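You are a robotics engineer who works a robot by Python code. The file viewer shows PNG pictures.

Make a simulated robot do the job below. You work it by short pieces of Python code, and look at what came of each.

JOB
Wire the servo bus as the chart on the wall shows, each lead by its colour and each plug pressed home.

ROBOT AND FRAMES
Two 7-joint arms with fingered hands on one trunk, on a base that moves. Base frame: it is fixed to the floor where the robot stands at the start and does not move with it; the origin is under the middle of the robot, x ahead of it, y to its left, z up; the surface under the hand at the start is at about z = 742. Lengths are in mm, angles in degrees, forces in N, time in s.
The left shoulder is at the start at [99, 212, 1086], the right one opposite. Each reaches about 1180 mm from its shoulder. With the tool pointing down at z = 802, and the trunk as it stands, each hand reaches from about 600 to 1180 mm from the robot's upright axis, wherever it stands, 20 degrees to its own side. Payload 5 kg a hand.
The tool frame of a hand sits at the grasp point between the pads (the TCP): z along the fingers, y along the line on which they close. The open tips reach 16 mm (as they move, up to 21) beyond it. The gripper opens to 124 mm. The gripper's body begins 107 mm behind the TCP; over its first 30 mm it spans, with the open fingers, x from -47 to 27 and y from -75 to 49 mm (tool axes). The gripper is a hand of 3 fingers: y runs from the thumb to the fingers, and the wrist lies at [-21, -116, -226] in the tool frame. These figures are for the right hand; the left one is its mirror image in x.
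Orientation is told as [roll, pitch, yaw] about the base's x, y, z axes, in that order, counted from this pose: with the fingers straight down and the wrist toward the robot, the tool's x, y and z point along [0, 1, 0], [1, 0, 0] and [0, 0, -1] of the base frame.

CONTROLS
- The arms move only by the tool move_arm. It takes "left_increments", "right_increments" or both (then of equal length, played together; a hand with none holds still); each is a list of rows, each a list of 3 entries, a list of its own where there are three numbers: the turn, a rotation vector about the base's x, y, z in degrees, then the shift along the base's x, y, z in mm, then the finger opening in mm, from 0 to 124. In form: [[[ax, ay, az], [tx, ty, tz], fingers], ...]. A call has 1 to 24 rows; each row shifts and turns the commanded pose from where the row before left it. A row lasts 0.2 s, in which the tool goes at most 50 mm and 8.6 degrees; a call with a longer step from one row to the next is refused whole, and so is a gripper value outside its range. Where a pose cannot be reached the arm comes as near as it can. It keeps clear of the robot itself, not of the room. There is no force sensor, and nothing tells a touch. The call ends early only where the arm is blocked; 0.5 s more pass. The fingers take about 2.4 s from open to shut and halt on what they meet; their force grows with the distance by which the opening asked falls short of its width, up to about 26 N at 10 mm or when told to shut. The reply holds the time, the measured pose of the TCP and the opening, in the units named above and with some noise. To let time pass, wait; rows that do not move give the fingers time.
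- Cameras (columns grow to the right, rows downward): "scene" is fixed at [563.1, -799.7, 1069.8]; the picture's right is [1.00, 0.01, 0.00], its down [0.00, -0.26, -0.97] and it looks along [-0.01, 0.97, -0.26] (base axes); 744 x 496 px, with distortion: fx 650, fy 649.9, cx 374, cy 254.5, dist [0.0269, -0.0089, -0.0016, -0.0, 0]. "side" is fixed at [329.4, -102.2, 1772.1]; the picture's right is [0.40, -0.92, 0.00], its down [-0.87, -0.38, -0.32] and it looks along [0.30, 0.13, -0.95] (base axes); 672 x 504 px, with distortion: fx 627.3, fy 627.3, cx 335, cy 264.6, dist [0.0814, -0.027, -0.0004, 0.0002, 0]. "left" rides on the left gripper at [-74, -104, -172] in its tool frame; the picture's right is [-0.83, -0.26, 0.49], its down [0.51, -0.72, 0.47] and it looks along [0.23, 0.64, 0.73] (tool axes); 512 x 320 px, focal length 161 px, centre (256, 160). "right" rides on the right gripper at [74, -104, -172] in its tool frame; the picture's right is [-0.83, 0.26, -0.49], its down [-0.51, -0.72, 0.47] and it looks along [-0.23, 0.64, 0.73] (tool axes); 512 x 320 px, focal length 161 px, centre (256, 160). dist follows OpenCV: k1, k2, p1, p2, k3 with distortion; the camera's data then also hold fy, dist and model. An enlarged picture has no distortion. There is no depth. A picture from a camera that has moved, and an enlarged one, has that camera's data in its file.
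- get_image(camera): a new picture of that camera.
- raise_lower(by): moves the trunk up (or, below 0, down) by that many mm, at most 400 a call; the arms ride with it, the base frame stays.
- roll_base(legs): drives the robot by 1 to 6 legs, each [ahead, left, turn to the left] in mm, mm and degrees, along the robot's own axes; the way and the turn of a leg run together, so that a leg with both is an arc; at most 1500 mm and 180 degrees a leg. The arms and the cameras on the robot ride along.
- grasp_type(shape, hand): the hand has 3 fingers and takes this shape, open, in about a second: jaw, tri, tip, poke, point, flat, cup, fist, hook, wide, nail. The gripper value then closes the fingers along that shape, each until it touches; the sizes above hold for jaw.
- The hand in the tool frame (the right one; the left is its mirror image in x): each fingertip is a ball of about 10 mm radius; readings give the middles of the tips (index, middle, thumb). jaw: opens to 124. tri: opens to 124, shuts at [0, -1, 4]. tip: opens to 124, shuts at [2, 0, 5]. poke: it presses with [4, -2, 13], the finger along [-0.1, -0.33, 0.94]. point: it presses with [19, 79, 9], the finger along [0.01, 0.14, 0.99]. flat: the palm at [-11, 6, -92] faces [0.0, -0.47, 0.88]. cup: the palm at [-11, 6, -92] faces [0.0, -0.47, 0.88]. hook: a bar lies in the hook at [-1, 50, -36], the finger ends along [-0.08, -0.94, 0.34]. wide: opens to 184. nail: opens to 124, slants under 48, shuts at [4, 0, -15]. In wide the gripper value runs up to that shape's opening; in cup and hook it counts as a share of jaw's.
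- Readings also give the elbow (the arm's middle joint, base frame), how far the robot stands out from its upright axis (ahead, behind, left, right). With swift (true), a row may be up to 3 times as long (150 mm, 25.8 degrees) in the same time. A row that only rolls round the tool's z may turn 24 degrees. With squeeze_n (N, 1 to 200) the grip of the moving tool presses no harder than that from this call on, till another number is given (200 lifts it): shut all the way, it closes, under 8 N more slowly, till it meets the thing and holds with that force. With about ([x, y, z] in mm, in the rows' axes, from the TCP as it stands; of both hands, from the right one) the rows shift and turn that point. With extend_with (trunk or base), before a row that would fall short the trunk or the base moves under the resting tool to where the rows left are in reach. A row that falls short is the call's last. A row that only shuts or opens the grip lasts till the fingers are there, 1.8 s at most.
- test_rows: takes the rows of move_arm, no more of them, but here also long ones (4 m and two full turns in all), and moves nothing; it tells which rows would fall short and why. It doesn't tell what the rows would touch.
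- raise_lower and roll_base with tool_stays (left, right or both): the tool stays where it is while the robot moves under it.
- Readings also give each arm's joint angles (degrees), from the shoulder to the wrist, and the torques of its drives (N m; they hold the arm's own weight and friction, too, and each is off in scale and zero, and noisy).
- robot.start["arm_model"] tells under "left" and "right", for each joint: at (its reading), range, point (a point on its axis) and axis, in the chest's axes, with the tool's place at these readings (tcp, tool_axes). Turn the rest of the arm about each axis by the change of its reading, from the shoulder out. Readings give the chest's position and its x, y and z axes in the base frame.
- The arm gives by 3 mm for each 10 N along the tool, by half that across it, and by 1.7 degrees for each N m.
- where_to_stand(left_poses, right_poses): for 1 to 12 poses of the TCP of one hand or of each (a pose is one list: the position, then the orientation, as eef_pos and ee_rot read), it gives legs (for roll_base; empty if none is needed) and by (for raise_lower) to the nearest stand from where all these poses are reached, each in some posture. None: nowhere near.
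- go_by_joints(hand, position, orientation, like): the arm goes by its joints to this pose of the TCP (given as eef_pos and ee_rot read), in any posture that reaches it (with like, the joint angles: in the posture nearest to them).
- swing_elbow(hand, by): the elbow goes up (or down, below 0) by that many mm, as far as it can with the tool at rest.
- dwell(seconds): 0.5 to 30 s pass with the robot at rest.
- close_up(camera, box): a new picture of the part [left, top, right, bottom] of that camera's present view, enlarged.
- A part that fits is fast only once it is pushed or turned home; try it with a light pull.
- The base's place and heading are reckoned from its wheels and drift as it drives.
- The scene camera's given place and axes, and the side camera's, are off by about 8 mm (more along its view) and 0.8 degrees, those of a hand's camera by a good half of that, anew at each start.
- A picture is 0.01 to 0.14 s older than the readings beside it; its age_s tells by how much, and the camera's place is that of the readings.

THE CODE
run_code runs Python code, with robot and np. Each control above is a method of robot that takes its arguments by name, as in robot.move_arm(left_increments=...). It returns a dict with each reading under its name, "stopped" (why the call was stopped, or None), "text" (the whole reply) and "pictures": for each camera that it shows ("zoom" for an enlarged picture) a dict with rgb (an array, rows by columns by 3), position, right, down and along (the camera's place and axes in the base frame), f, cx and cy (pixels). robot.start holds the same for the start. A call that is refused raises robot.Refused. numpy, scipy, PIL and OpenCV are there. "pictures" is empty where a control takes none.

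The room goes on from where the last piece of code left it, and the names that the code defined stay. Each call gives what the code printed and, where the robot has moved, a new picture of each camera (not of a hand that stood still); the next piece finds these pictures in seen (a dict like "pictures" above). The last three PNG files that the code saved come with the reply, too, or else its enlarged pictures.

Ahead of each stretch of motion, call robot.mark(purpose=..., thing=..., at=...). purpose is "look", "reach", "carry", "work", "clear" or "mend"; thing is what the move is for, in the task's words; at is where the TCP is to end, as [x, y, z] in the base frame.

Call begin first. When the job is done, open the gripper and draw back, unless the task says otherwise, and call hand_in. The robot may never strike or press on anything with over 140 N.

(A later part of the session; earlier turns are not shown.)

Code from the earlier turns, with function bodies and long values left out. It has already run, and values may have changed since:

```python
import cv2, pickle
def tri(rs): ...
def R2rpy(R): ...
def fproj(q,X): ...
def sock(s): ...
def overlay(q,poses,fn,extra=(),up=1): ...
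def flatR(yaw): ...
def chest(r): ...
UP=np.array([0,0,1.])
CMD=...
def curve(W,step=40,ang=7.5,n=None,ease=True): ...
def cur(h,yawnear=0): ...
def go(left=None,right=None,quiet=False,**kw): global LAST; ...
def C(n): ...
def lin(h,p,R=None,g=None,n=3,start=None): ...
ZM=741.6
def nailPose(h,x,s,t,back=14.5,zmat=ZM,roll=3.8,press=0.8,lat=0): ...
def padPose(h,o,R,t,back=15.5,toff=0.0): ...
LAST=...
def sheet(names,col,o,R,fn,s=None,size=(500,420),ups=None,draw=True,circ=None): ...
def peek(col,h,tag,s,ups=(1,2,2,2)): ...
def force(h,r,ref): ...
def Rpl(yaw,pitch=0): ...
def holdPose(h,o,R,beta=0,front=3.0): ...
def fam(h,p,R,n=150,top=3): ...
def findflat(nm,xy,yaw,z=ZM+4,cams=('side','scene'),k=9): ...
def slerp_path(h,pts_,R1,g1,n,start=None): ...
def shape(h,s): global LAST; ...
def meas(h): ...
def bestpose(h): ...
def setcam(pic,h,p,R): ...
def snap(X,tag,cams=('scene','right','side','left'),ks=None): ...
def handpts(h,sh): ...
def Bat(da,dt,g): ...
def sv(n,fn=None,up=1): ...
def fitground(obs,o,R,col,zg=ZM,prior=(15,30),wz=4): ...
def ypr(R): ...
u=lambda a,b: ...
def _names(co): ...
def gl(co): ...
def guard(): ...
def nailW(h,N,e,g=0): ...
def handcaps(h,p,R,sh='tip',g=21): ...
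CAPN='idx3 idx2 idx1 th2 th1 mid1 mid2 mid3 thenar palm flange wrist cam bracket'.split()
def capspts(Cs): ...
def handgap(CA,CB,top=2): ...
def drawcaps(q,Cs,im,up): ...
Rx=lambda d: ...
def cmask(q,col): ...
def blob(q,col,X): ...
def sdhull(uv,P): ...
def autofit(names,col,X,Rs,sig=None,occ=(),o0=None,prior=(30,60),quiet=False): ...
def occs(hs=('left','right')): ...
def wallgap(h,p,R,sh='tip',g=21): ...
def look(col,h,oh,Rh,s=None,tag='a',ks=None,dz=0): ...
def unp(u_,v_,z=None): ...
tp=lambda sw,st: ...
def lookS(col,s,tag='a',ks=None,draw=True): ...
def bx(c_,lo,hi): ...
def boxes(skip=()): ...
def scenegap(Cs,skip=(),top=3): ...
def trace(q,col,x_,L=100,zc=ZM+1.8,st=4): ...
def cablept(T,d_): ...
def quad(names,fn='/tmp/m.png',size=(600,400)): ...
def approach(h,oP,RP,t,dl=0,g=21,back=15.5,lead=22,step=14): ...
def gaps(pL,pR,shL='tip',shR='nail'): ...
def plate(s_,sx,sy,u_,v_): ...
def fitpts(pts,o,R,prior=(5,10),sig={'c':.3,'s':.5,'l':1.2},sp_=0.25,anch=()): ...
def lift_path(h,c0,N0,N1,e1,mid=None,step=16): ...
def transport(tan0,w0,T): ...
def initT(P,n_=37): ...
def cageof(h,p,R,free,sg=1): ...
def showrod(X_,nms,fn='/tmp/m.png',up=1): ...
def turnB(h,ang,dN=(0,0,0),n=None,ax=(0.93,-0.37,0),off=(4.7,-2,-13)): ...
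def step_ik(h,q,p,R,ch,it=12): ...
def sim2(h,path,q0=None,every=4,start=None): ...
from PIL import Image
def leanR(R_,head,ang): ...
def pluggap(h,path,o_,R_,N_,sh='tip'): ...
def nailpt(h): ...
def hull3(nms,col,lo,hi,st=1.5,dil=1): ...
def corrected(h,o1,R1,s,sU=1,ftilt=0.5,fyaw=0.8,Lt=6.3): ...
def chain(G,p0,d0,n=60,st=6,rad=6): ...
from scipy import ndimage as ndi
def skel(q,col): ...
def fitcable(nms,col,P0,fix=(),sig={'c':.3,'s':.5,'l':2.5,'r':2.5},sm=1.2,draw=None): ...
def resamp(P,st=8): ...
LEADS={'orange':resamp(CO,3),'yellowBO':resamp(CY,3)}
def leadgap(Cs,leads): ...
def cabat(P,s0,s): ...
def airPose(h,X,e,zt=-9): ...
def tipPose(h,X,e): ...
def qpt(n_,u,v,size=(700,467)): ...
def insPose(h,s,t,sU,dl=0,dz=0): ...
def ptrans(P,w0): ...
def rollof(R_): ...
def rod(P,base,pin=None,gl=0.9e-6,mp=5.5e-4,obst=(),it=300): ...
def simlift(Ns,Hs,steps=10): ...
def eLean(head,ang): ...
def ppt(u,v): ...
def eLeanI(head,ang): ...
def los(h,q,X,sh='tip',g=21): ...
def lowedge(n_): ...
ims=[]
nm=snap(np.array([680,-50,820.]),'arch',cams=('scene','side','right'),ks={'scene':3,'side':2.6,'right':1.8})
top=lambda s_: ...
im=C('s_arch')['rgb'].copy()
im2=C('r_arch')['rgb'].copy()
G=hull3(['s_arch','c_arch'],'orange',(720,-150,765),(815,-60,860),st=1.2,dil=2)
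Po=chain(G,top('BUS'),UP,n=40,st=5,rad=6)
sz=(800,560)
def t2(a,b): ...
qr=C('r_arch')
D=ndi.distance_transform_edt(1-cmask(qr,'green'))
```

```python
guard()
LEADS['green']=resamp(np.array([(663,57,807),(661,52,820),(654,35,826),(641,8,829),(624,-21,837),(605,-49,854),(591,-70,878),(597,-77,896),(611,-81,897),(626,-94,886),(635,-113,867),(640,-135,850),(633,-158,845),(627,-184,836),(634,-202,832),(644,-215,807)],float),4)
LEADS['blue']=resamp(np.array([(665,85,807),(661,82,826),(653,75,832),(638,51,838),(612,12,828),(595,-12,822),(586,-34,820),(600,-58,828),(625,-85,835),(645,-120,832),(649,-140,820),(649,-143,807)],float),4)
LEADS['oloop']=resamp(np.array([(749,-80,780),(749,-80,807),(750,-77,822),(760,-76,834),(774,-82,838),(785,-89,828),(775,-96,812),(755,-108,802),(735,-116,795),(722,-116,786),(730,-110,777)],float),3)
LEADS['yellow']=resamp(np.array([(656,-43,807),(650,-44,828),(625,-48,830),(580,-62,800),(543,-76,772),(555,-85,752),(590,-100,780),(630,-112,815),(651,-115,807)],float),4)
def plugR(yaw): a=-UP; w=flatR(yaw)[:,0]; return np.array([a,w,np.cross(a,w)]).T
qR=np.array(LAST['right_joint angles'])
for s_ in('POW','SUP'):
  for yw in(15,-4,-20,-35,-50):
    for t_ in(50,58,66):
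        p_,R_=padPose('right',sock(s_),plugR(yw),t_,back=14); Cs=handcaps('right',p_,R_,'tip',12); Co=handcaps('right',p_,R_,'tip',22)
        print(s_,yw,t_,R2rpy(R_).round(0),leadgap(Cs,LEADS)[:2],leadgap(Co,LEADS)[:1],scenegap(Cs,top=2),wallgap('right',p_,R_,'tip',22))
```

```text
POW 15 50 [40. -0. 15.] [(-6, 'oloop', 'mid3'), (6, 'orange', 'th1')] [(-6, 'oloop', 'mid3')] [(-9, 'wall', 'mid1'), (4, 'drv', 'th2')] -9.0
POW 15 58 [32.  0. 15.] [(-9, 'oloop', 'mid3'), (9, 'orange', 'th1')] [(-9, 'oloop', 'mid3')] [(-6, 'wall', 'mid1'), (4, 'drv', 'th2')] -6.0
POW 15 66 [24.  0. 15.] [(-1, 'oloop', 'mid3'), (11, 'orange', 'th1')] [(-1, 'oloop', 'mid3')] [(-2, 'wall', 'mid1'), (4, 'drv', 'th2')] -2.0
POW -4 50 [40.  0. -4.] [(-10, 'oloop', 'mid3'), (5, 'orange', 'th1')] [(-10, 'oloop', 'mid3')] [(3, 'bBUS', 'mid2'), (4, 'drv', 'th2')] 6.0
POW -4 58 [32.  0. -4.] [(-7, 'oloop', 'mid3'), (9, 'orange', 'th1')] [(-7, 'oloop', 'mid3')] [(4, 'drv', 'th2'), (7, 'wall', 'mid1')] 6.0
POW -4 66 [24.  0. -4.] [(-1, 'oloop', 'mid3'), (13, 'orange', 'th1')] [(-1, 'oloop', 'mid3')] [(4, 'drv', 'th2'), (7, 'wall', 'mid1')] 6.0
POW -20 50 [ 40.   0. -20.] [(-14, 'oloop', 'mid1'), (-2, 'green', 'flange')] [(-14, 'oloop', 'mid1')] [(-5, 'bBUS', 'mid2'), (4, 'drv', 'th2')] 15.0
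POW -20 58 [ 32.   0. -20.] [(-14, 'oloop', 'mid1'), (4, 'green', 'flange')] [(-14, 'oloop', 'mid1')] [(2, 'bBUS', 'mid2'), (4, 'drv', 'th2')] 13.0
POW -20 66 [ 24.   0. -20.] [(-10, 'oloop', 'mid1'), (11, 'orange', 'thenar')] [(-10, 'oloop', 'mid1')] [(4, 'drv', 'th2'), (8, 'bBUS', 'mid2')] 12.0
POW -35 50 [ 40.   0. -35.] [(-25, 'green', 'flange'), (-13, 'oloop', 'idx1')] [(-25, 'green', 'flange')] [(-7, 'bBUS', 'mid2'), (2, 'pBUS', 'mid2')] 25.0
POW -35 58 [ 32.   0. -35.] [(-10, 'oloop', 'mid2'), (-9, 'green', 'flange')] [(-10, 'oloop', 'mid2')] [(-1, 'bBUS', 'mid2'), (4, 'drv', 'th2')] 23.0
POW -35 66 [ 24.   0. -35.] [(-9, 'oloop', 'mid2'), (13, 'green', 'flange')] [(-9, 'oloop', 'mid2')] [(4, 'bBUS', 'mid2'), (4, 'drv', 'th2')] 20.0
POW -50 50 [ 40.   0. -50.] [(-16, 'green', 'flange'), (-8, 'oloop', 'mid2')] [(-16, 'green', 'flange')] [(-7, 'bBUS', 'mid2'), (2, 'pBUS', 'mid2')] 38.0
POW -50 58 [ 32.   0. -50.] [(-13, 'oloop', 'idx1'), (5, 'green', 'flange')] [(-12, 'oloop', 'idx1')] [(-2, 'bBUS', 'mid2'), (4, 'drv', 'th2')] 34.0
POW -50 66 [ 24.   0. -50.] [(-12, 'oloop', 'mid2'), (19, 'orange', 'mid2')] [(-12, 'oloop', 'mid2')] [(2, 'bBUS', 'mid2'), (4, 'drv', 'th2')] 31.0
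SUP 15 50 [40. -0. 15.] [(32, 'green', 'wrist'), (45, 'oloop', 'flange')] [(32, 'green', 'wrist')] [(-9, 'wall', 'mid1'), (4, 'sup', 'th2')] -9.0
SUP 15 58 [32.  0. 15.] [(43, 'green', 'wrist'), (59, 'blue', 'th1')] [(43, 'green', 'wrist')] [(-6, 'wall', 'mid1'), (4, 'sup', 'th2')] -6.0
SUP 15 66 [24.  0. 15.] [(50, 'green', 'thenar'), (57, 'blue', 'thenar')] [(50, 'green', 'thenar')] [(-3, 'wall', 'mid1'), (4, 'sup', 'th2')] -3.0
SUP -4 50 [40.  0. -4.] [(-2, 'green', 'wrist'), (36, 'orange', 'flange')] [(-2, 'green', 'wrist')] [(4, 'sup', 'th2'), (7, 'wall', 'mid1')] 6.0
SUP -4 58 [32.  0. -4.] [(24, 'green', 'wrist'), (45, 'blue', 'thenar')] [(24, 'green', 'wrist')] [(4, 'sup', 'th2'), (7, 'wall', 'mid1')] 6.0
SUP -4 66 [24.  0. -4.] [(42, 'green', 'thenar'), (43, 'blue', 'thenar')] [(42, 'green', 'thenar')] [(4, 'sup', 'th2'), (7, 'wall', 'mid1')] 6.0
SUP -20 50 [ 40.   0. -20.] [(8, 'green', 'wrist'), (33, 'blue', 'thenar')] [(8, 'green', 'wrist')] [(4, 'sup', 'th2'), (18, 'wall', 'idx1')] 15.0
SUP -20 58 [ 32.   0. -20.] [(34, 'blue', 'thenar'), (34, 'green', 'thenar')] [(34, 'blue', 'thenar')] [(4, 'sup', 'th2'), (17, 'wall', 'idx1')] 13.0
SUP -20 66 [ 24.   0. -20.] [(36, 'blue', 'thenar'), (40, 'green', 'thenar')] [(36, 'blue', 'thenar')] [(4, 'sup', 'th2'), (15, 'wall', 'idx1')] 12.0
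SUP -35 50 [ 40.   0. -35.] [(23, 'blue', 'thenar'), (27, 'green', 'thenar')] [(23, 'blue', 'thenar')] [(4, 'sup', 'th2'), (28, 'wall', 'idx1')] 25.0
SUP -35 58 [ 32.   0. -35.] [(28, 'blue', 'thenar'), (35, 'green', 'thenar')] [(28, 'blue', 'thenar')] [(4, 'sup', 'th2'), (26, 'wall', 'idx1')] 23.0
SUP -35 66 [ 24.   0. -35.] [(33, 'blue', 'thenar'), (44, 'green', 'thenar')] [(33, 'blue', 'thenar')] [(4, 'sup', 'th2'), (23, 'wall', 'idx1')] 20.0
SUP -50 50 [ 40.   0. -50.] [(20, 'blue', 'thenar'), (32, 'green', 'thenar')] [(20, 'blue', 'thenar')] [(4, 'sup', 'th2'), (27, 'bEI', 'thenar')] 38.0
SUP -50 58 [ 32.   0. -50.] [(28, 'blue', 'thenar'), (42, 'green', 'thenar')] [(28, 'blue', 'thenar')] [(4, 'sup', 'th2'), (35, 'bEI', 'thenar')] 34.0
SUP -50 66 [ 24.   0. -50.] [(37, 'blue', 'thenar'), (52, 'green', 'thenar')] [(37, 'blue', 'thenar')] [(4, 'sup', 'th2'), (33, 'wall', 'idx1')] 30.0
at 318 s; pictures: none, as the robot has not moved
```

```python
guard()
ch=chest(LAST)
for yw in(-4,-15,-30,-45):
    for t_ in(66,74,82,100,110,120,130):
        p_,R_=padPose('right',sock('POW'),plugR(yw),t_,back=14); Co=handcaps('right',p_,R_,'tip',20)
        print('R',yw,t_,R2rpy(R_).round(0),leadgap(Co,LEADS)[:1],scenegap(Co,top=2),wallgap('right',p_,R_,'tip',22))
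for s_ in('POW','SUP'):
  for yw in(-4,10,25,40):
    for t_ in(52,60):
        p_,R_=padPose('left',sock(s_),plugR(180+yw),t_,back=14); Co=handcaps('left',p_,R_,'tip',20)
        print('L',s_,yw,t_,R2rpy(R_).round(0),leadgap(Co,LEADS)[:1],scenegap(Co,top=2),wallgap('left',p_,R_,'tip',22))
```

```text
R -4 66 [24.  0. -4.] [(-1, 'oloop', 'mid3')] [(4, 'drv', 'th2'), (7, 'wall', 'mid1')] 6.0
R -4 74 [16.  0. -4.] [(4, 'oloop', 'mid2')] [(4, 'drv', 'th2'), (7, 'wall', 'mid1')] 6.0
R -4 82 [ 8.  0. -4.] [(9, 'oloop', 'mid2')] [(5, 'drv', 'th2'), (7, 'wall', 'mid1')] 6.0
R -4 100 [-10.   0.  -4.] [(22, 'oloop', 'mid2')] [(5, 'drv', 'idx3'), (7, 'wall', 'mid1')] 6.0
R -4 110 [-20.   0.  -4.] [(29, 'orange', 'th1')] [(4, 'drv', 'idx3'), (7, 'wall', 'mid1')] 6.0
R -4 120 [-30.   0.  -4.] [(33, 'orange', 'th1')] [(4, 'drv', 'idx3'), (7, 'wall', 'mid1')] 6.0
R -4 130 [-40.   0.  -4.] [(35, 'orange', 'th2')] [(4, 'drv', 'idx3'), (7, 'wall', 'mid1')] 6.0
R -15 66 [ 24.   0. -15.] [(-6, 'oloop', 'mid1')] [(4, 'drv', 'th2'), (9, 'bBUS', 'mid2')] 10.0
R -15 74 [ 16.   0. -15.] [(1, 'oloop', 'mid1')] [(4, 'drv', 'th2'), (9, 'wall', 'idx1')] 9.0
R -15 82 [  8.   0. -15.] [(6, 'oloop', 'mid2')] [(5, 'drv', 'th2'), (8, 'wall', 'idx1')] 8.0
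R -15 100 [-10.   0. -15.] [(19, 'oloop', 'mid2')] [(4, 'drv', 'idx3'), (6, 'wall', 'idx1')] 5.0
R -15 110 [-20.   0. -15.] [(27, 'oloop', 'mid2')] [(4, 'drv', 'idx3'), (5, 'wall', 'idx1')] 4.0
R -15 120 [-30.   0. -15.] [(34, 'oloop', 'mid2')] [(3, 'wall', 'idx1'), (4, 'drv', 'idx3')] 3.0
R -15 130 [-40.  -0. -15.] [(37, 'oloop', 'idx3')] [(1, 'wall', 'idx1'), (4, 'drv', 'idx3')] 1.0
R -30 66 [ 24.   0. -30.] [(-11, 'oloop', 'mid1')] [(4, 'drv', 'th2'), (6, 'bBUS', 'mid2')] 17.0
R -30 74 [ 16.   0. -30.] [(-13, 'oloop', 'mid1')] [(4, 'drv', 'th2'), (12, 'bBUS', 'mid2')] 15.0
R -30 82 [  8.   0. -30.] [(-6, 'oloop', 'mid1')] [(4, 'drv', 'idx3'), (13, 'wall', 'idx1')] 12.0
R -30 100 [-10.   0. -30.] [(8, 'oloop', 'mid1')] [(4, 'drv', 'idx3'), (7, 'wall', 'idx1')] 7.0
R -30 110 [-20.   0. -30.] [(15, 'oloop', 'mid1')] [(1, 'wall', 'idx1'), (4, 'drv', 'idx3')] 1.0
R -30 120 [-30.   0. -30.] [(23, 'oloop', 'mid1')] [(-5, 'wall', 'idx1'), (4, 'drv', 'idx3')] -5.0
R -30 130 [-40.   0. -30.] [(30, 'oloop', 'mid1')] [(-11, 'wall', 'idx1'), (4, 'drv', 'idx3')] -11.0
R -45 66 [ 24.  -0. -45.] [(-13, 'oloop', 'mid2')] [(3, 'bBUS', 'mid2'), (4, 'drv', 'th2')] 27.0
R -45 74 [ 16.   0. -45.] [(-11, 'oloop', 'mid2')] [(4, 'drv', 'idx3'), (8, 'bBUS', 'mid2')] 23.0
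R -45 82 [  8.   0. -45.] [(-13, 'oloop', 'mid1')] [(4, 'drv', 'idx3'), (13, 'bBUS', 'mid2')] 19.0
R -45 100 [-10.   0. -45.] [(-4, 'oloop', 'mid1')] [(4, 'drv', 'idx3'), (8, 'wall', 'idx1')] 8.0
R -45 110 [-20.   0. -45.] [(3, 'oloop', 'mid1')] [(-1, 'wall', 'idx1'), (4, 'drv', 'idx3')] -1.0
R -45 120 [-30.   0. -45.] [(10, 'oloop', 'mid1')] [(-10, 'wall', 'idx1'), (3, 'drv', 'idx3')] -10.0
R -45 130 [-40.   0. -45.] [(17, 'oloop', 'mid1')] [(-20, 'wall', 'palm'), (3, 'drv', 'idx3')] -20.0
L POW -4 52 [-38.   0.  -4.] [(37, 'orange', 'th2')] [(4, 'drv', 'th2'), (7, 'wall', 'mid1')] 6.0
L POW -4 60 [-30.   0.  -4.] [(34, 'orange', 'th1')] [(4, 'drv', 'th2'), (7, 'wall', 'mid1')] 6.0
L POW 10 52 [-38.   0.  10.] [(25, 'orange', 'thenar')] [(4, 'drv', 'th2'), (14, 'wall', 'idx1')] 13.0
L POW 10 60 [-30.   0.  10.] [(23, 'orange', 'thenar')] [(4, 'drv', 'th2'), (13, 'wall', 'idx1')] 12.0
L POW 25 52 [-38.   0.  25.] [(12, 'orange', 'thenar')] [(4, 'drv', 'th2'), (24, 'wall', 'idx1')] 23.0
L POW 25 60 [-30.   0.  25.] [(13, 'orange', 'thenar')] [(4, 'drv', 'th2'), (21, 'wall', 'idx1')] 21.0
L POW 40 52 [-38.   0.  40.] [(2, 'orange', 'thenar')] [(4, 'drv', 'th2'), (21, 'pBUS', 'th2')] 35.0
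L POW 40 60 [-30.  -0.  40.] [(7, 'orange', 'thenar')] [(4, 'drv', 'th2'), (21, 'pBUS', 'th2')] 32.0
L SUP -4 52 [-38.   0.  -4.] [(48, 'blue', 'th1')] [(4, 'sup', 'th2'), (7, 'wall', 'mid1')] 6.0
L SUP -4 60 [-30.   0.  -4.] [(47, 'blue', 'th1')] [(4, 'sup', 'th2'), (7, 'wall', 'mid1')] 6.0
L SUP 10 52 [-38.   0.  10.] [(39, 'blue', 'thenar')] [(4, 'sup', 'th2'), (14, 'wall', 'idx1')] 13.0
L SUP 10 60 [-30.   0.  10.] [(38, 'blue', 'thenar')] [(4, 'sup', 'th2'), (12, 'wall', 'idx1')] 12.0
L SUP 25 52 [-38.   0.  25.] [(27, 'blue', 'thenar')] [(4, 'sup', 'th2'), (24, 'wall', 'idx1')] 23.0
L SUP 25 60 [-30.   0.  25.] [(31, 'blue', 'thenar')] [(4, 'sup', 'th2'), (21, 'wall', 'idx1')] 20.0
L SUP 40 52 [-38.   0.  40.] [(22, 'blue', 'thenar')] [(4, 'sup', 'th2'), (29, 'bEI', 'thenar')] 35.0
L SUP 40 60 [-30.  -0.  40.] [(29, 'blue', 'thenar')] [(4, 'sup', 'th2'), (32, 'wall', 'idx1')] 32.0
at 318 s; pictures: none, as the robot has not moved
```

```python
guard()
xs=np.array([488.0,-132.9,ZM+2,-158.5])
pB,RB=nailPose('left',xs,1,0,back=0,press=1.0); pB=pB+[1,-0.5,-0.5]
robot.mark(purpose='reach',thing='red lead',at=[float(v) for v in pB])
path=lin('left',pB,RB,20,n=3)+[(pB,RB,9.),(pB,RB,0.),(pB,RB,0.),(pB,RB,0.)]
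r=go(left=path,squeeze_n=5)
nm=snap(xs[:3],'r2',cams=('scene','left'),ks={'scene':8,'left':5}); quad(nm,'b.png',size=(700,467))
```

```text
left t 320.8 [ 493.5 -132.9  738. ] [-0.2, -3.9, -68.8] err [0.04 0.64 1.83] [-0.17  0.15 -0.31] w 0.0 [[-5.8, 6.7, -14.4], [12.3, -3.9, -63.7], [-2.2, -8.9, -17.2]]
   q [73.5, 31.6, -79.8, 119.7, 39.5, -55.7, 17.1] elbow [382.9, 433.8, 938.9] tq [28.02, -0.72, 16.11, 6.85, -0.1, 0.8, -0.57]
at 321 s; pictures: scene, left, side, b.png
```

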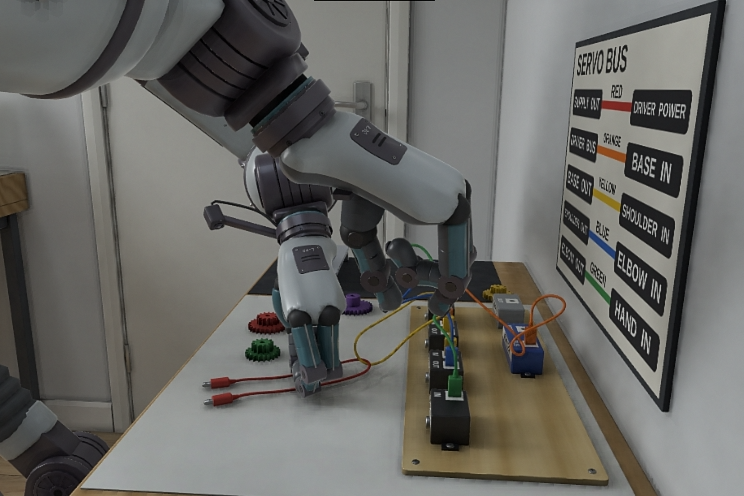

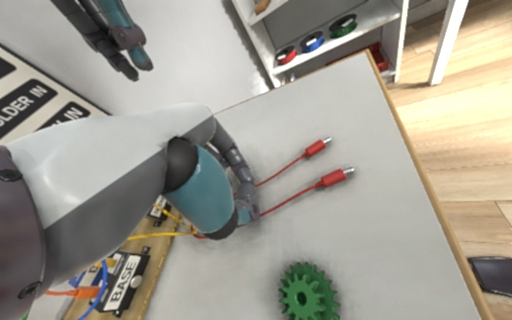

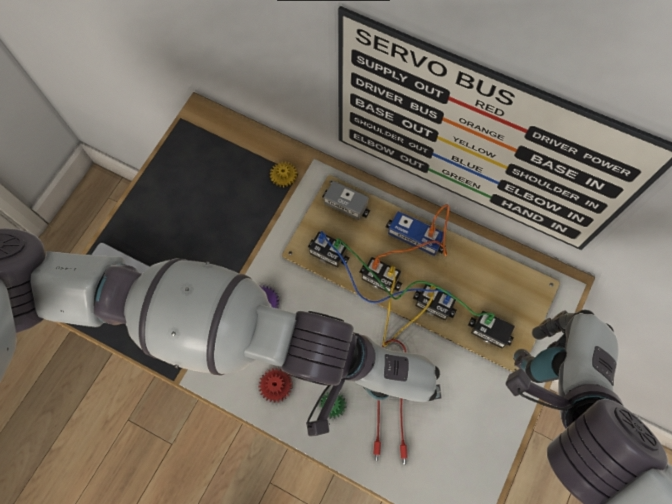

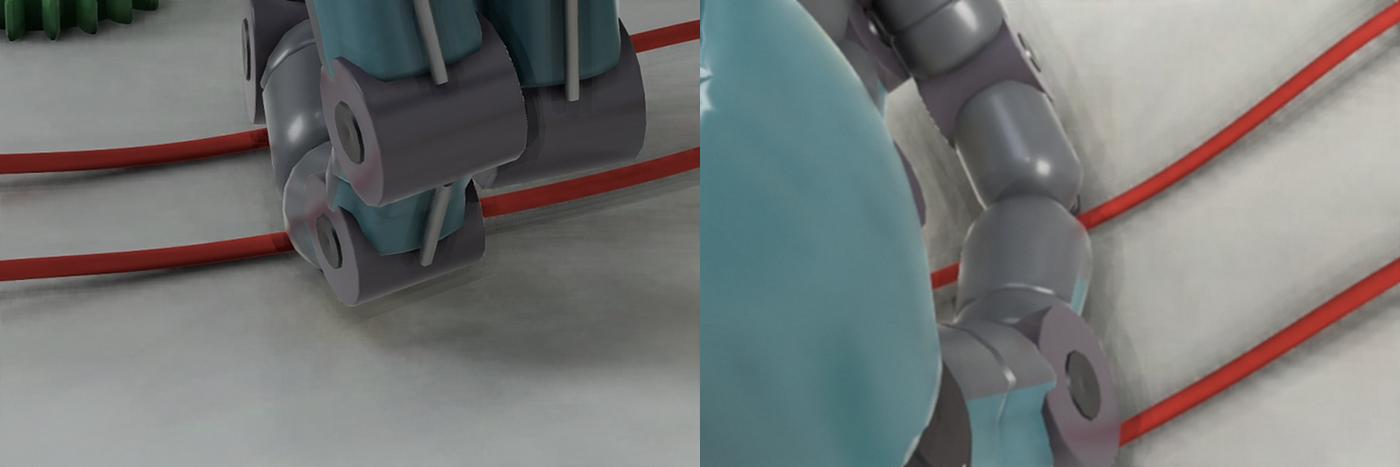

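```python
guard()
c0=cur('left',-70); e0=c0[3:6]; e1=eLeanI(-115,45); print(e0,e1)
mix=lambda f:e0+(e1-e0)*f
W=[c0+[0,0,14,0,0,0,0],nailW('left',(495,-130,800),mix(.05)),nailW('left',(520,-122,900),mix(.35)),nailW('left',(538,-120,990),mix(.65))]
R_=CMD['left'][1]; p1=[(c0[:3]+UP*7,R_,0),(c0[:3]+UP*14,R_,0)]+curve(W,step=22,ang=6.5)
q=sim2('left',p1); print(gaps(p1,[CMD['right']],'nail','tip')); print([leadgap(handcaps('left',p,R,'nail',10),LEADS)[0] for p,R,g in p1[::2]])
W2=[W[-1],nailW('left',(545,-130,1080),mix(.9)),nailW('left',(550,-165,1170),e1)]; p2=curve(W2,step=20); q=sim2('left',p2,q0=q)
oD=np.array([548,-150,890.]); pA,RA=padPose('right',oD,plugR(-25),52); print(pA,R2rpy(RA))
print(handgap(handcaps('left',*p2[-1][:2],'nail',10),handcaps('right',pA,RA,'tip',21)),leadgap(handcaps('right',pA,RA,'tip',21),LEADS)[:2])
sim2('right',lin('right',pA,RA,21,n=6))
```

```text
[ -0.   -3.8 -68.5] [-45.06  -2.69 -22.31]
0 [ 493. -134.  743.] [ 74.  31. -80. 120.  40. -56.  18.] elb [385. 431. 938.] (57, 310) 0.0
4 [ 500. -130.  801.] [ 77.  32. -76. 123.  45. -61.  21.] elb [401. 435. 960.] (93, 300) 0.0
8 [ 519. -123.  878.] [ 80.  33. -68. 125.  54. -64.  31.] elb [411. 444. 981.] (114, 273) 0.0
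12 [ 535. -120.  956.] [ 81.  34. -61. 126.  61. -66.  45.] elb [414. 452. 993.] (126, 258) 0.0
14 [ 540. -120.  985.] [ 81.  34. -58. 127.  62. -66.  50.] elb [414. 454. 995.] (128, 258) 0.0
left worst (table, wall) [ 57 258] miss 0.0 joint step 4
[102, 99, 96, 90, 87, 82, 77, 74, 76, 81, 84, 91, 100, 106, 110]
[(53, 'yellow', 'thenar'), (53, 'yellow', 'th1'), (64, 'yellow', 'th1'), (66, 'green', 'palm'), (55, 'green', 'mid2'), (62, 'green', 'mid2'), (85, 'green', 'mid2'), (107, 'green', 'mid2')]
0 [ 541. -120.  996.] [ 81.  34. -57. 127.  62. -66.  53.] elb [414. 455. 996.] (129, 259) 0.0
4 [ 547. -130. 1070.] [ 82.  33. -51. 129.  62. -68.  67.] elb [ 425.  446. 1002.] (135, 270) 0.0
8 [ 551. -153. 1140.] [ 87.  28. -48. 129.  61. -72.  76.] elb [ 458.  413. 1026.] (159, 266) 0.0
10 [ 552. -166. 1164.] [ 89.  26. -48. 128.  62. -74.  78.] elb [ 473.  397. 1039.] (172, 260) 0.0
left worst (table, wall) [129 259] miss 0.0 joint step 4
[ 546.99 -153.35  908.63] [ 38.   0. -25.]
[(96, 'th1', 'cam'), (99, 'th2', 'cam')] [(75, 'green', 'idx3'), (102, 'blue', 'idx3')]
0 [ 590. -247.  897.] [ 110.   77. -103.  137.   32.  -56.  106.] elb [ 210. -672. 1203.] (278, 310) 0.0
4 [ 552. -164.  907.] [ 102.   73. -101.  144.   16.  -60.  130.] elb [ 239. -660. 1176.] (261, 369) 5.1
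5 [ 547. -153.  909.] [ 97.  72. -97. 144.  14. -60. 131.] elb [ 241. -657. 1163.] (256, 372) 10.8
right worst (table, wall) [256 310] miss 10.8 joint step 6
at 321 s; pictures: none, as the robot has not moved
```

```python
guard()
robot.mark(purpose='carry',thing='red lead',at=[float(v) for v in p1[-1][0]])
r=go(left=p1)
nm=snap(np.array([530,-110,870.]),'r3',ks={'scene':1.8,'left':1.2,'right':1.3,'side':2.5}); quad(nm,'b.png',size=(750,520))
```

```text
left t 324.3 [ 539.6 -119.   987. ] [-29.7, -3.5, -38.3] err [-0.81  0.85  2.41] [-0.58 -0.08  0.15] w 0.0 [[-5.8, 6.7, -14.4], [12.4, -2.9, -69.0], [-2.2, -8.9, -17.2]]
   q [80.7, 34.4, -57.9, 127.0, 61.8, -65.8, 50.5] elbow [414.4, 457.0, 996.8] tq [32.26, 1.18, 17.06, 2.82, -0.07, 1.18, -0.67]
at 324 s; pictures: scene, left, side, b.png
```

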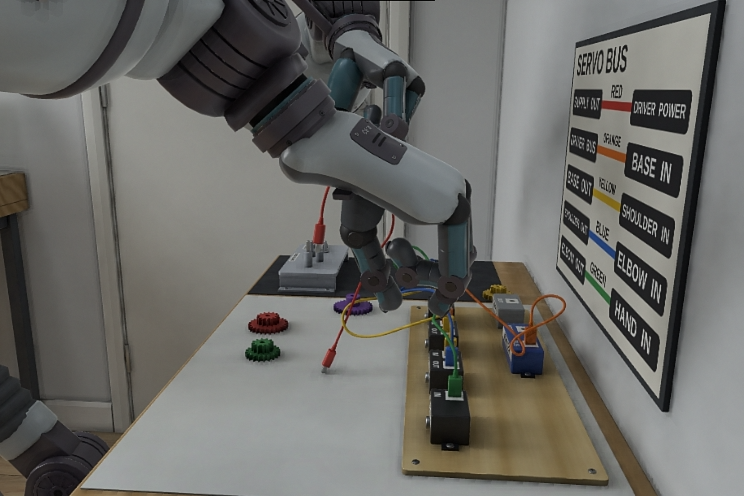

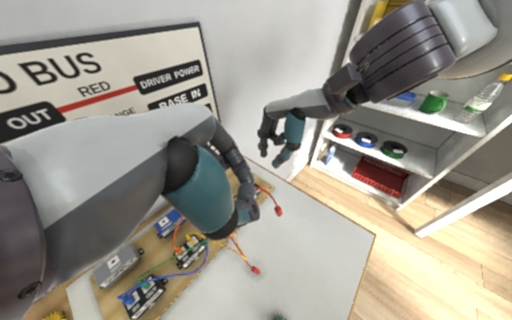

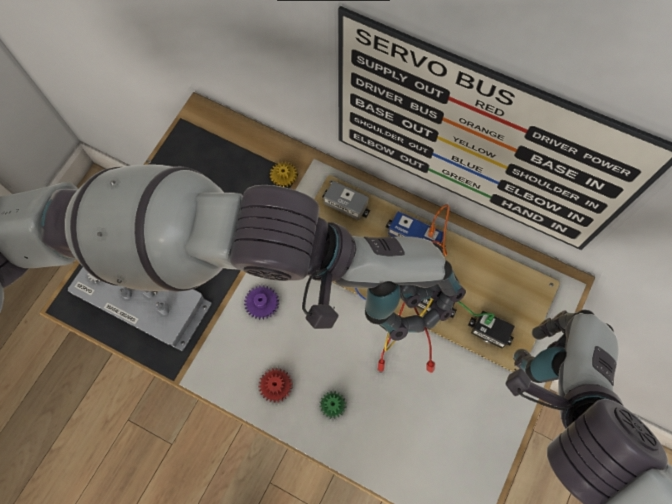

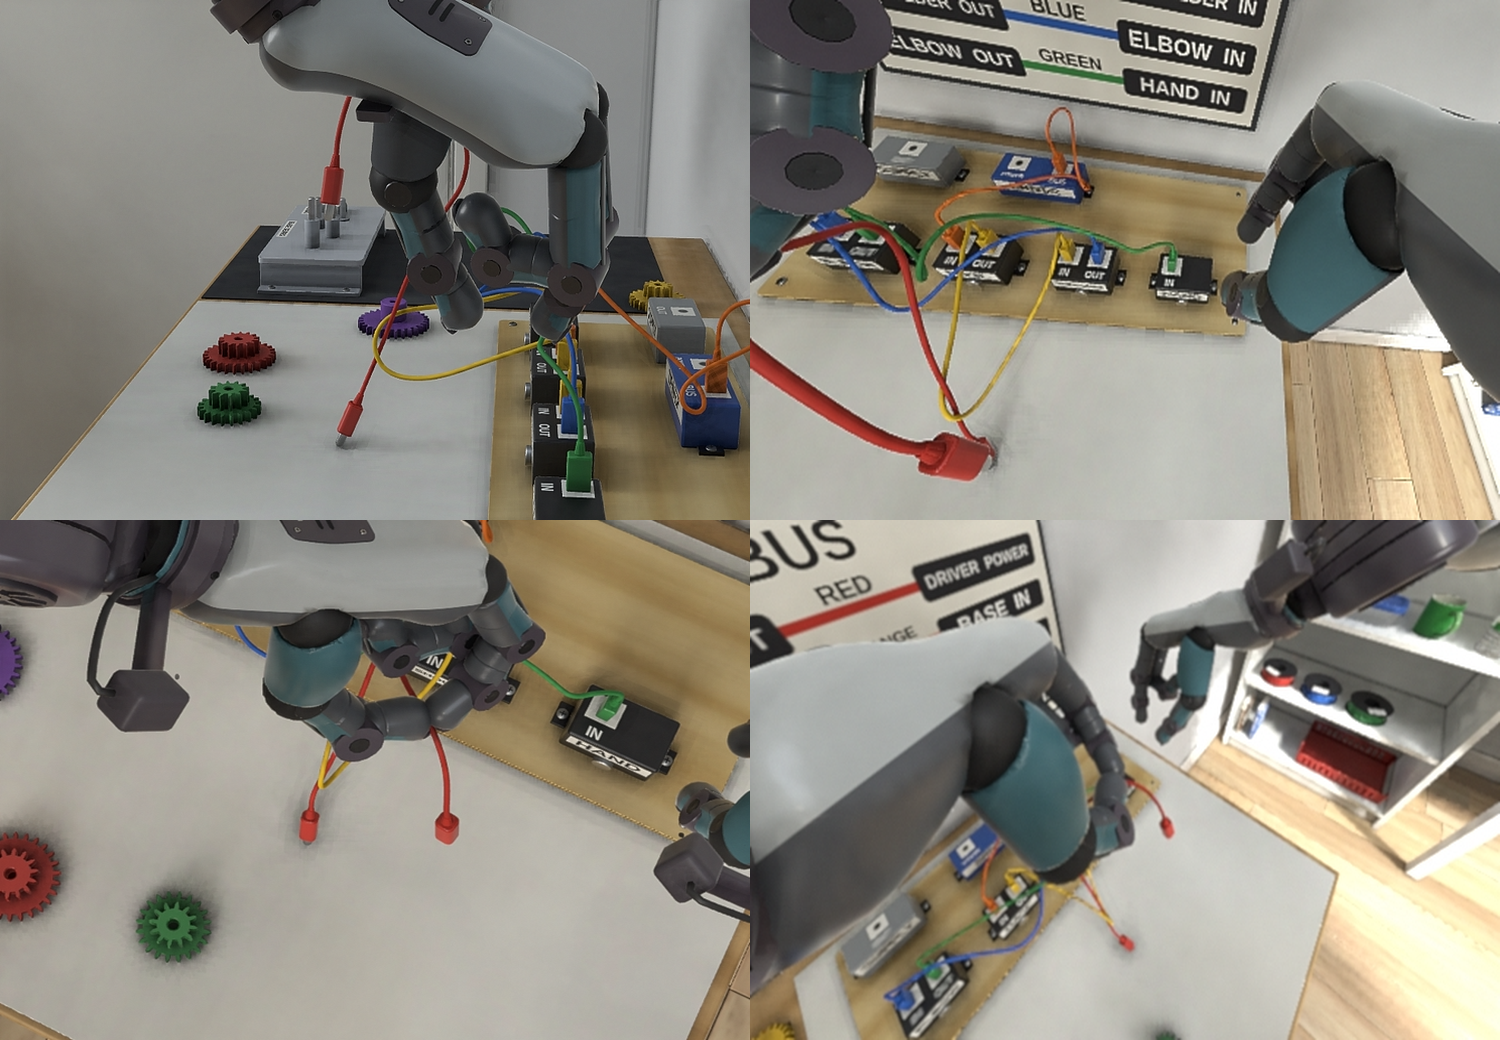

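```python
guard()
sz=(750,520)
def t3(*a): X,e=tri([qpt(n_,u,v,sz) for n_,u,v in a]); return X.round(0),np.round(e,1)
print('R2',t3(('c_r3',333,185),('s_r3',446,828),('r_r3',957,456)))
print('R1',t3(('c_r3',350,417),('s_r3',309,826),('l_r3',1126,942)))
print('yellow apex',t3(('c_r3',376,345),('s_r3',323,788),('r_r3',951,417)))
print('right cam',C('r_r3')['position'].round(0),'left cam',C('l_r3')['position'].round(0),'nail',nailpt('left').round(0))
for n_,c_ in zip(CAPN,handcaps('right',*CMD['right'][:2],'tip',22)): print(n_,[np.round(v).tolist() for v in c_])
for oD in([555,-165,835],[570,-165,850],[580,-170,870],[560,-180,820]):
    pA,RA=padPose('right',np.array(oD,float),plugR(-25),52); print(oD,leadgap(handcaps('right',pA,RA,'tip',21),LEADS)[:1],scenegap(handcaps('right',pA,RA,'tip',21),top=1)); sim2('right',lin('right',pA,RA,21,n=6),every=9)
```

```text
R2 (array([ 508., -148.,  923.]), array([0.6, 0.3, 0.5]))
R1 (array([513., -86., 760.]), array([0.3, 1. , 1.2]))
yellow apex (array([529., -83., 808.]), array([1.5, 2.1, 2.5]))
right cam [ 505. -225. 1083.] left cam [ 461.  -33. 1159.] nail [ 539. -118.  993.]
idx3 [[619.0, -271.0, 891.0], [627.0, -279.0, 909.0], 10]
idx2 [[627.0, -279.0, 909.0], [644.0, -290.0, 931.0], 13]
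idx1 [[644.0, -290.0, 931.0], [633.0, -301.0, 978.0], 14]
th2 [[580.0, -260.0, 892.0], [564.0, -264.0, 916.0], 11]
th1 [[564.0, -264.0, 916.0], [554.0, -273.0, 954.0], 14.0]
mid1 [[626.0, -325.0, 972.0], [637.0, -309.0, 923.0], 14]
mid2 [[637.0, -309.0, 923.0], [606.0, -298.0, 926.0], 13]
mid3 [[606.0, -298.0, 926.0], [585.0, -297.0, 944.0], 10]
thenar [[554.0, -273.0, 954.0], [551.0, -283.0, 991.0], 22]
palm [[614.0, -315.0, 987.0], [528.0, -312.0, 1026.0], 27]
flange [[502.0, -318.0, 1048.0], [488.0, -320.0, 1064.0], 42]
wrist [[460.0, -324.0, 1100.0], [460.0, -325.0, 1101.0], 62]
cam [[495.0, -223.0, 1094.0], [495.0, -223.0, 1095.0], 17]
bracket [[496.0, -291.0, 1072.0], [496.0, -231.0, 1090.0], 8]
[555, -165, 835] [(43, 'green', 'idx2')] [(73, 'bHI', 'mid1')]
0 [ 592. -250.  887.] [ 109.   77. -103.  136.   31.  -55.  106.] elb [ 210. -671. 1200.] (269, 309) 0.0
5 [ 554. -168.  854.] [  96.   72. -104.  141.    5.  -57.  136.] elb [ 239. -656. 1155.] (205, 375) 0.0
right worst (table, wall) [205 309] miss 0.0 joint step 7
[570, -165, 850] [(38, 'green', 'idx3')] [(77, 'bHI', 'mid1')]
0 [ 594. -250.  890.] [ 109.   77. -103.  136.   32.  -55.  106.] elb [ 211. -671. 1201.] (270, 306) 0.0
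5 [ 569. -168.  869.] [  98.   72. -103.  140.    9.  -57.  134.] elb [ 244. -656. 1161.] (220, 360) 0.0
right worst (table, wall) [220 306] miss 0.0 joint step 6
[580, -170, 870] [(44, 'green', 'idx3')] [(87, 'bHI', 'idx3')]
0 [ 596. -251.  894.] [ 110.   77. -103.  136.   32.  -55.  105.] elb [ 211. -671. 1202.] (273, 304) 0.0
5 [ 579. -173.  889.] [ 101.   73. -102.  140.   13.  -56.  132.] elb [ 240. -658. 1171.] (240, 350) 0.0
right worst (table, wall) [240 304] miss 0.0 joint step 6
[560, -180, 820] [(35, 'green', 'idx2')] [(61, 'bHI', 'mid1')]
0 [ 593. -253.  885.] [ 109.   77. -103.  136.   31.  -55.  106.] elb [ 209. -672. 1200.] (267, 308) 0.0
5 [ 559. -183.  839.] [  95.   73. -104.  139.    3.  -54.  136.] elb [ 229. -660. 1155.] (190, 369) 0.0
right worst (table, wall) [190 308] miss 0.0 joint step 7
at 324 s; pictures: none, as the robot has not moved
```

```python
guard()
c0=cur('left',-40)
W2=[c0,nailW('left',(549,-121,1060),mix(.82)),nailW('left',(556,-145,1116),mix(.95)),nailW('left',(556,-190,1122),e1)]; p2=curve(W2,step=17)
print(gaps(p2,[CMD['right']],'nail','tip')); sim2('left',p2,every=20)
robot.mark(purpose='carry',thing='red lead',at=[float(v) for v in p2[-1][0]])
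r=go(left=p2)
nm=snap(np.array([560,-150,900.]),'r4',ks={'scene':1.8,'left':1.2,'right':1.3,'side':2.5}); quad(nm,'b.png',size=(750,520))
```

```text
[110, 104, 100, 97, 95, 92, 90, 86, 77, 66, 53, 47]
0 [ 542. -120.  994.] [ 81.  34. -57. 127.  62. -66.  52.] elb [416. 455. 999.] (132, 257) 0.0
11 [ 558. -191. 1116.] [ 86.  25. -52. 127.  56. -71.  77.] elb [ 464.  384. 1011.] (144, 258) 0.0
left worst (table, wall) [132 257] miss 0.0 joint step 3
left t 327.3 [ 556.2 -189.9 1118.1] [-45.0, -2.9, -22.4] err [-1.46  0.71  1.75] [-0.02 -0.22 -0.09] w 0.0 [[-5.8, 6.7, -14.4], [12.4, -2.9, -69.0], [-2.2, -8.9, -17.2]]
   q [85.2, 24.4, -51.6, 126.7, 55.8, -70.7, 77.1] elbow [462.7, 385.3, 1007.8] tq [34.09, -1.87, 16.59, 1.46, -0.55, 1.28, -0.62]
at 329 s; pictures: scene, left, side, b.png
```

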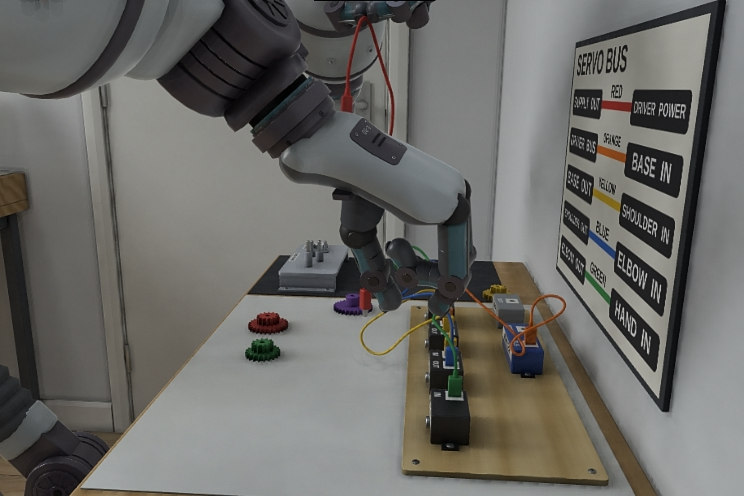

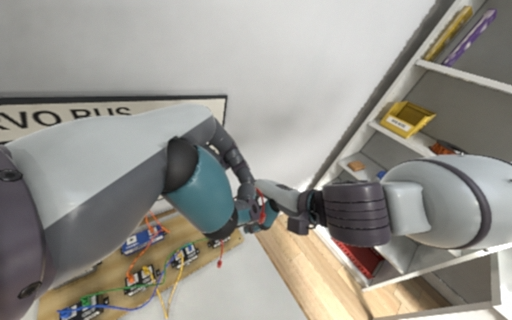

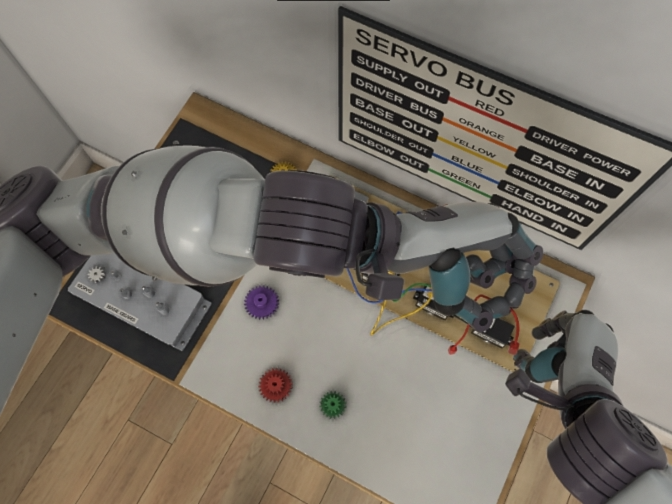

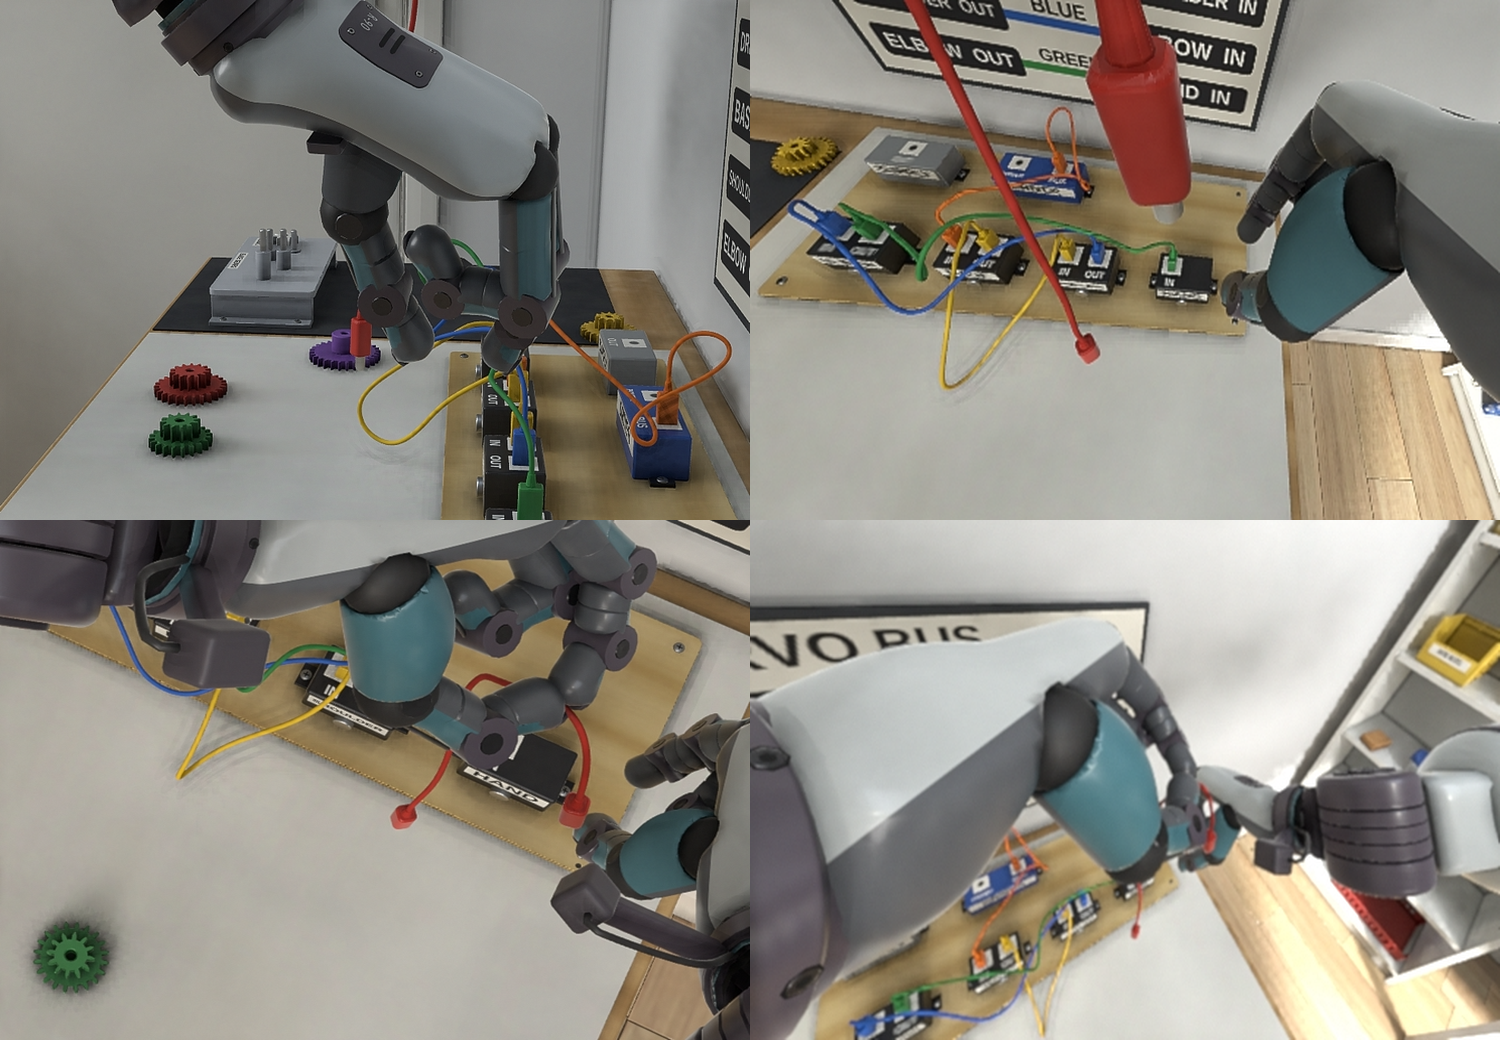

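```python
guard()
X,e_=t3(('c_r4',359,335),('s_r4',403,817),('r_r4',1086,348)); print(X,e_)
nm=snap(X,'r5',cams=('scene','side','right'),ks={'scene':12,'side':14,'right':9})
b=[blob(C(n_),'red',X) for n_ in nm]
nm2=snap(X,'r6',cams=('scene','side','right'),ks={'scene':12,'side':14,'right':9})
quad(nm+[nm2[0],nm2[1],nm2[2]],'b.png',size=(600,420))
```

```text
[ 553. -171.  864.] [1.7 1.8 1.5]
at 329 s; pictures: b.png
```

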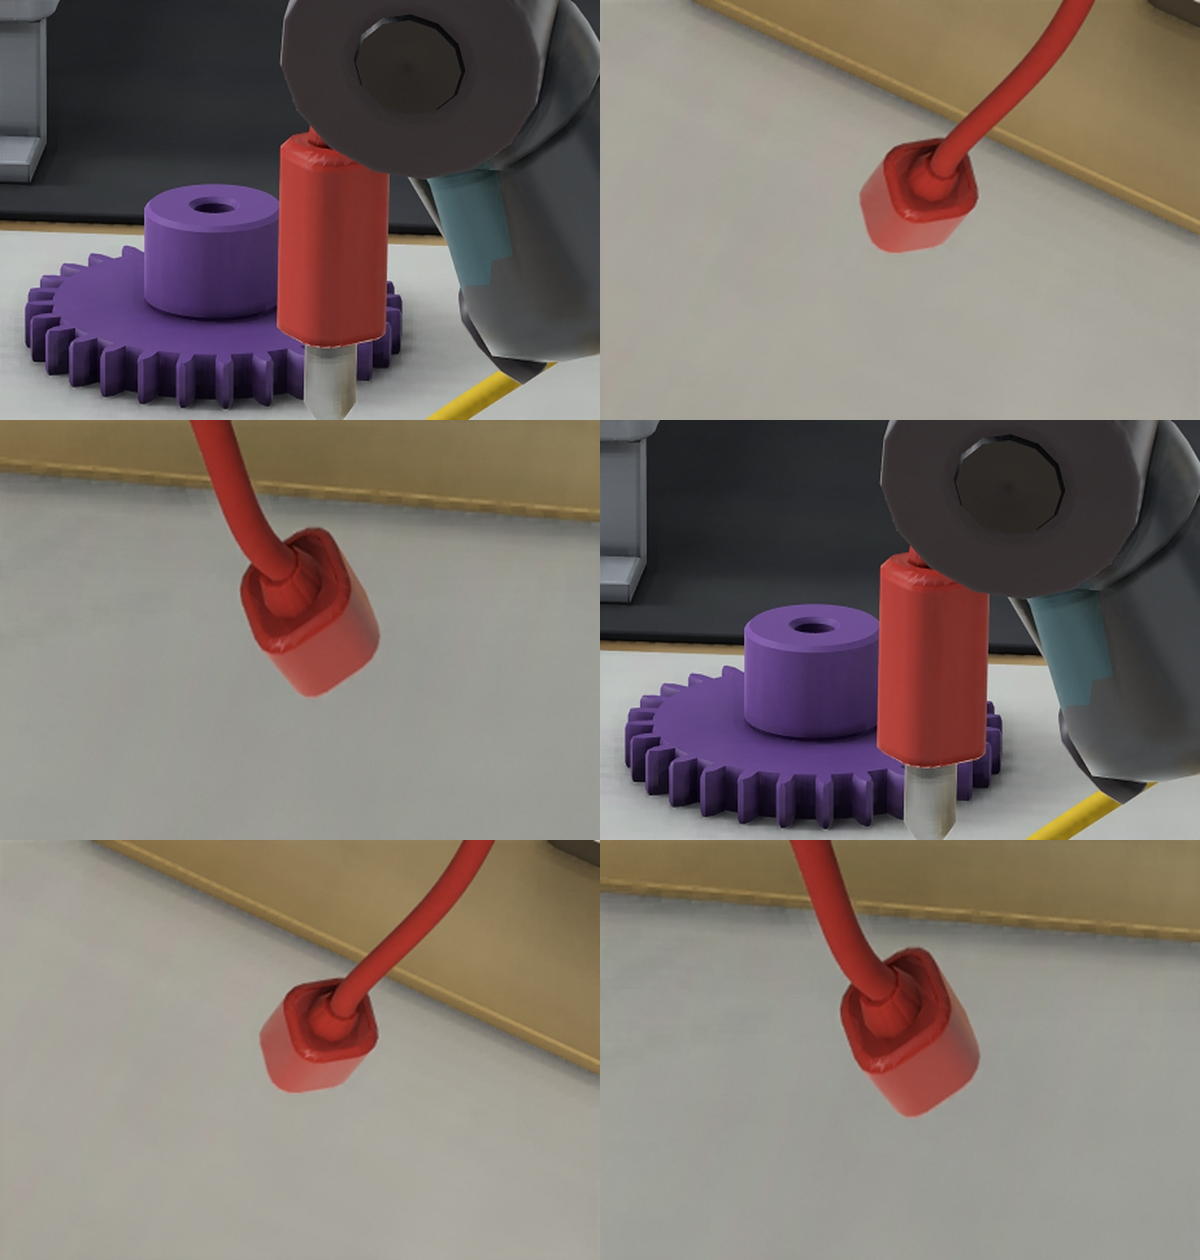

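```python
guard()
nm=snap(X-UP*3,'r6',cams=('scene','side','right'),ks={'scene':11,'side':14,'right':9})
oD,RD=autofit(nm,'red',X,[plugR(y_) for y_ in(-54,-30,-75)],occ=occs(('right',)))
print(RD.round(3),np.degrees(np.arctan2(RD[1,1],RD[0,1])))
sheet(nm,'red',oD,RD,'a.png',size=(600,500),ups=[1,2,2])
```

```text
fit [ 556.42 -172.09  851.52] [ 111.5   88.6 -105.4] cost [np.float64(41.0), np.float64(41.1), np.float64(41.1)] n [('c_r6', 63), ('s_r6', 76), ('r_r6', 78)] shifts [-0.1 -0.   0.2 -0.1 -1.4  0.7] sd [0.4 0.7 0.5 0.8 0.5 3.5]
[[-0.01  0.6  -0.8 ]
 [ 0.02 -0.8  -0.6 ]
 [-1.   -0.02 -0.01]] -53.025196990212514
at 329 s; pictures: a.png
```

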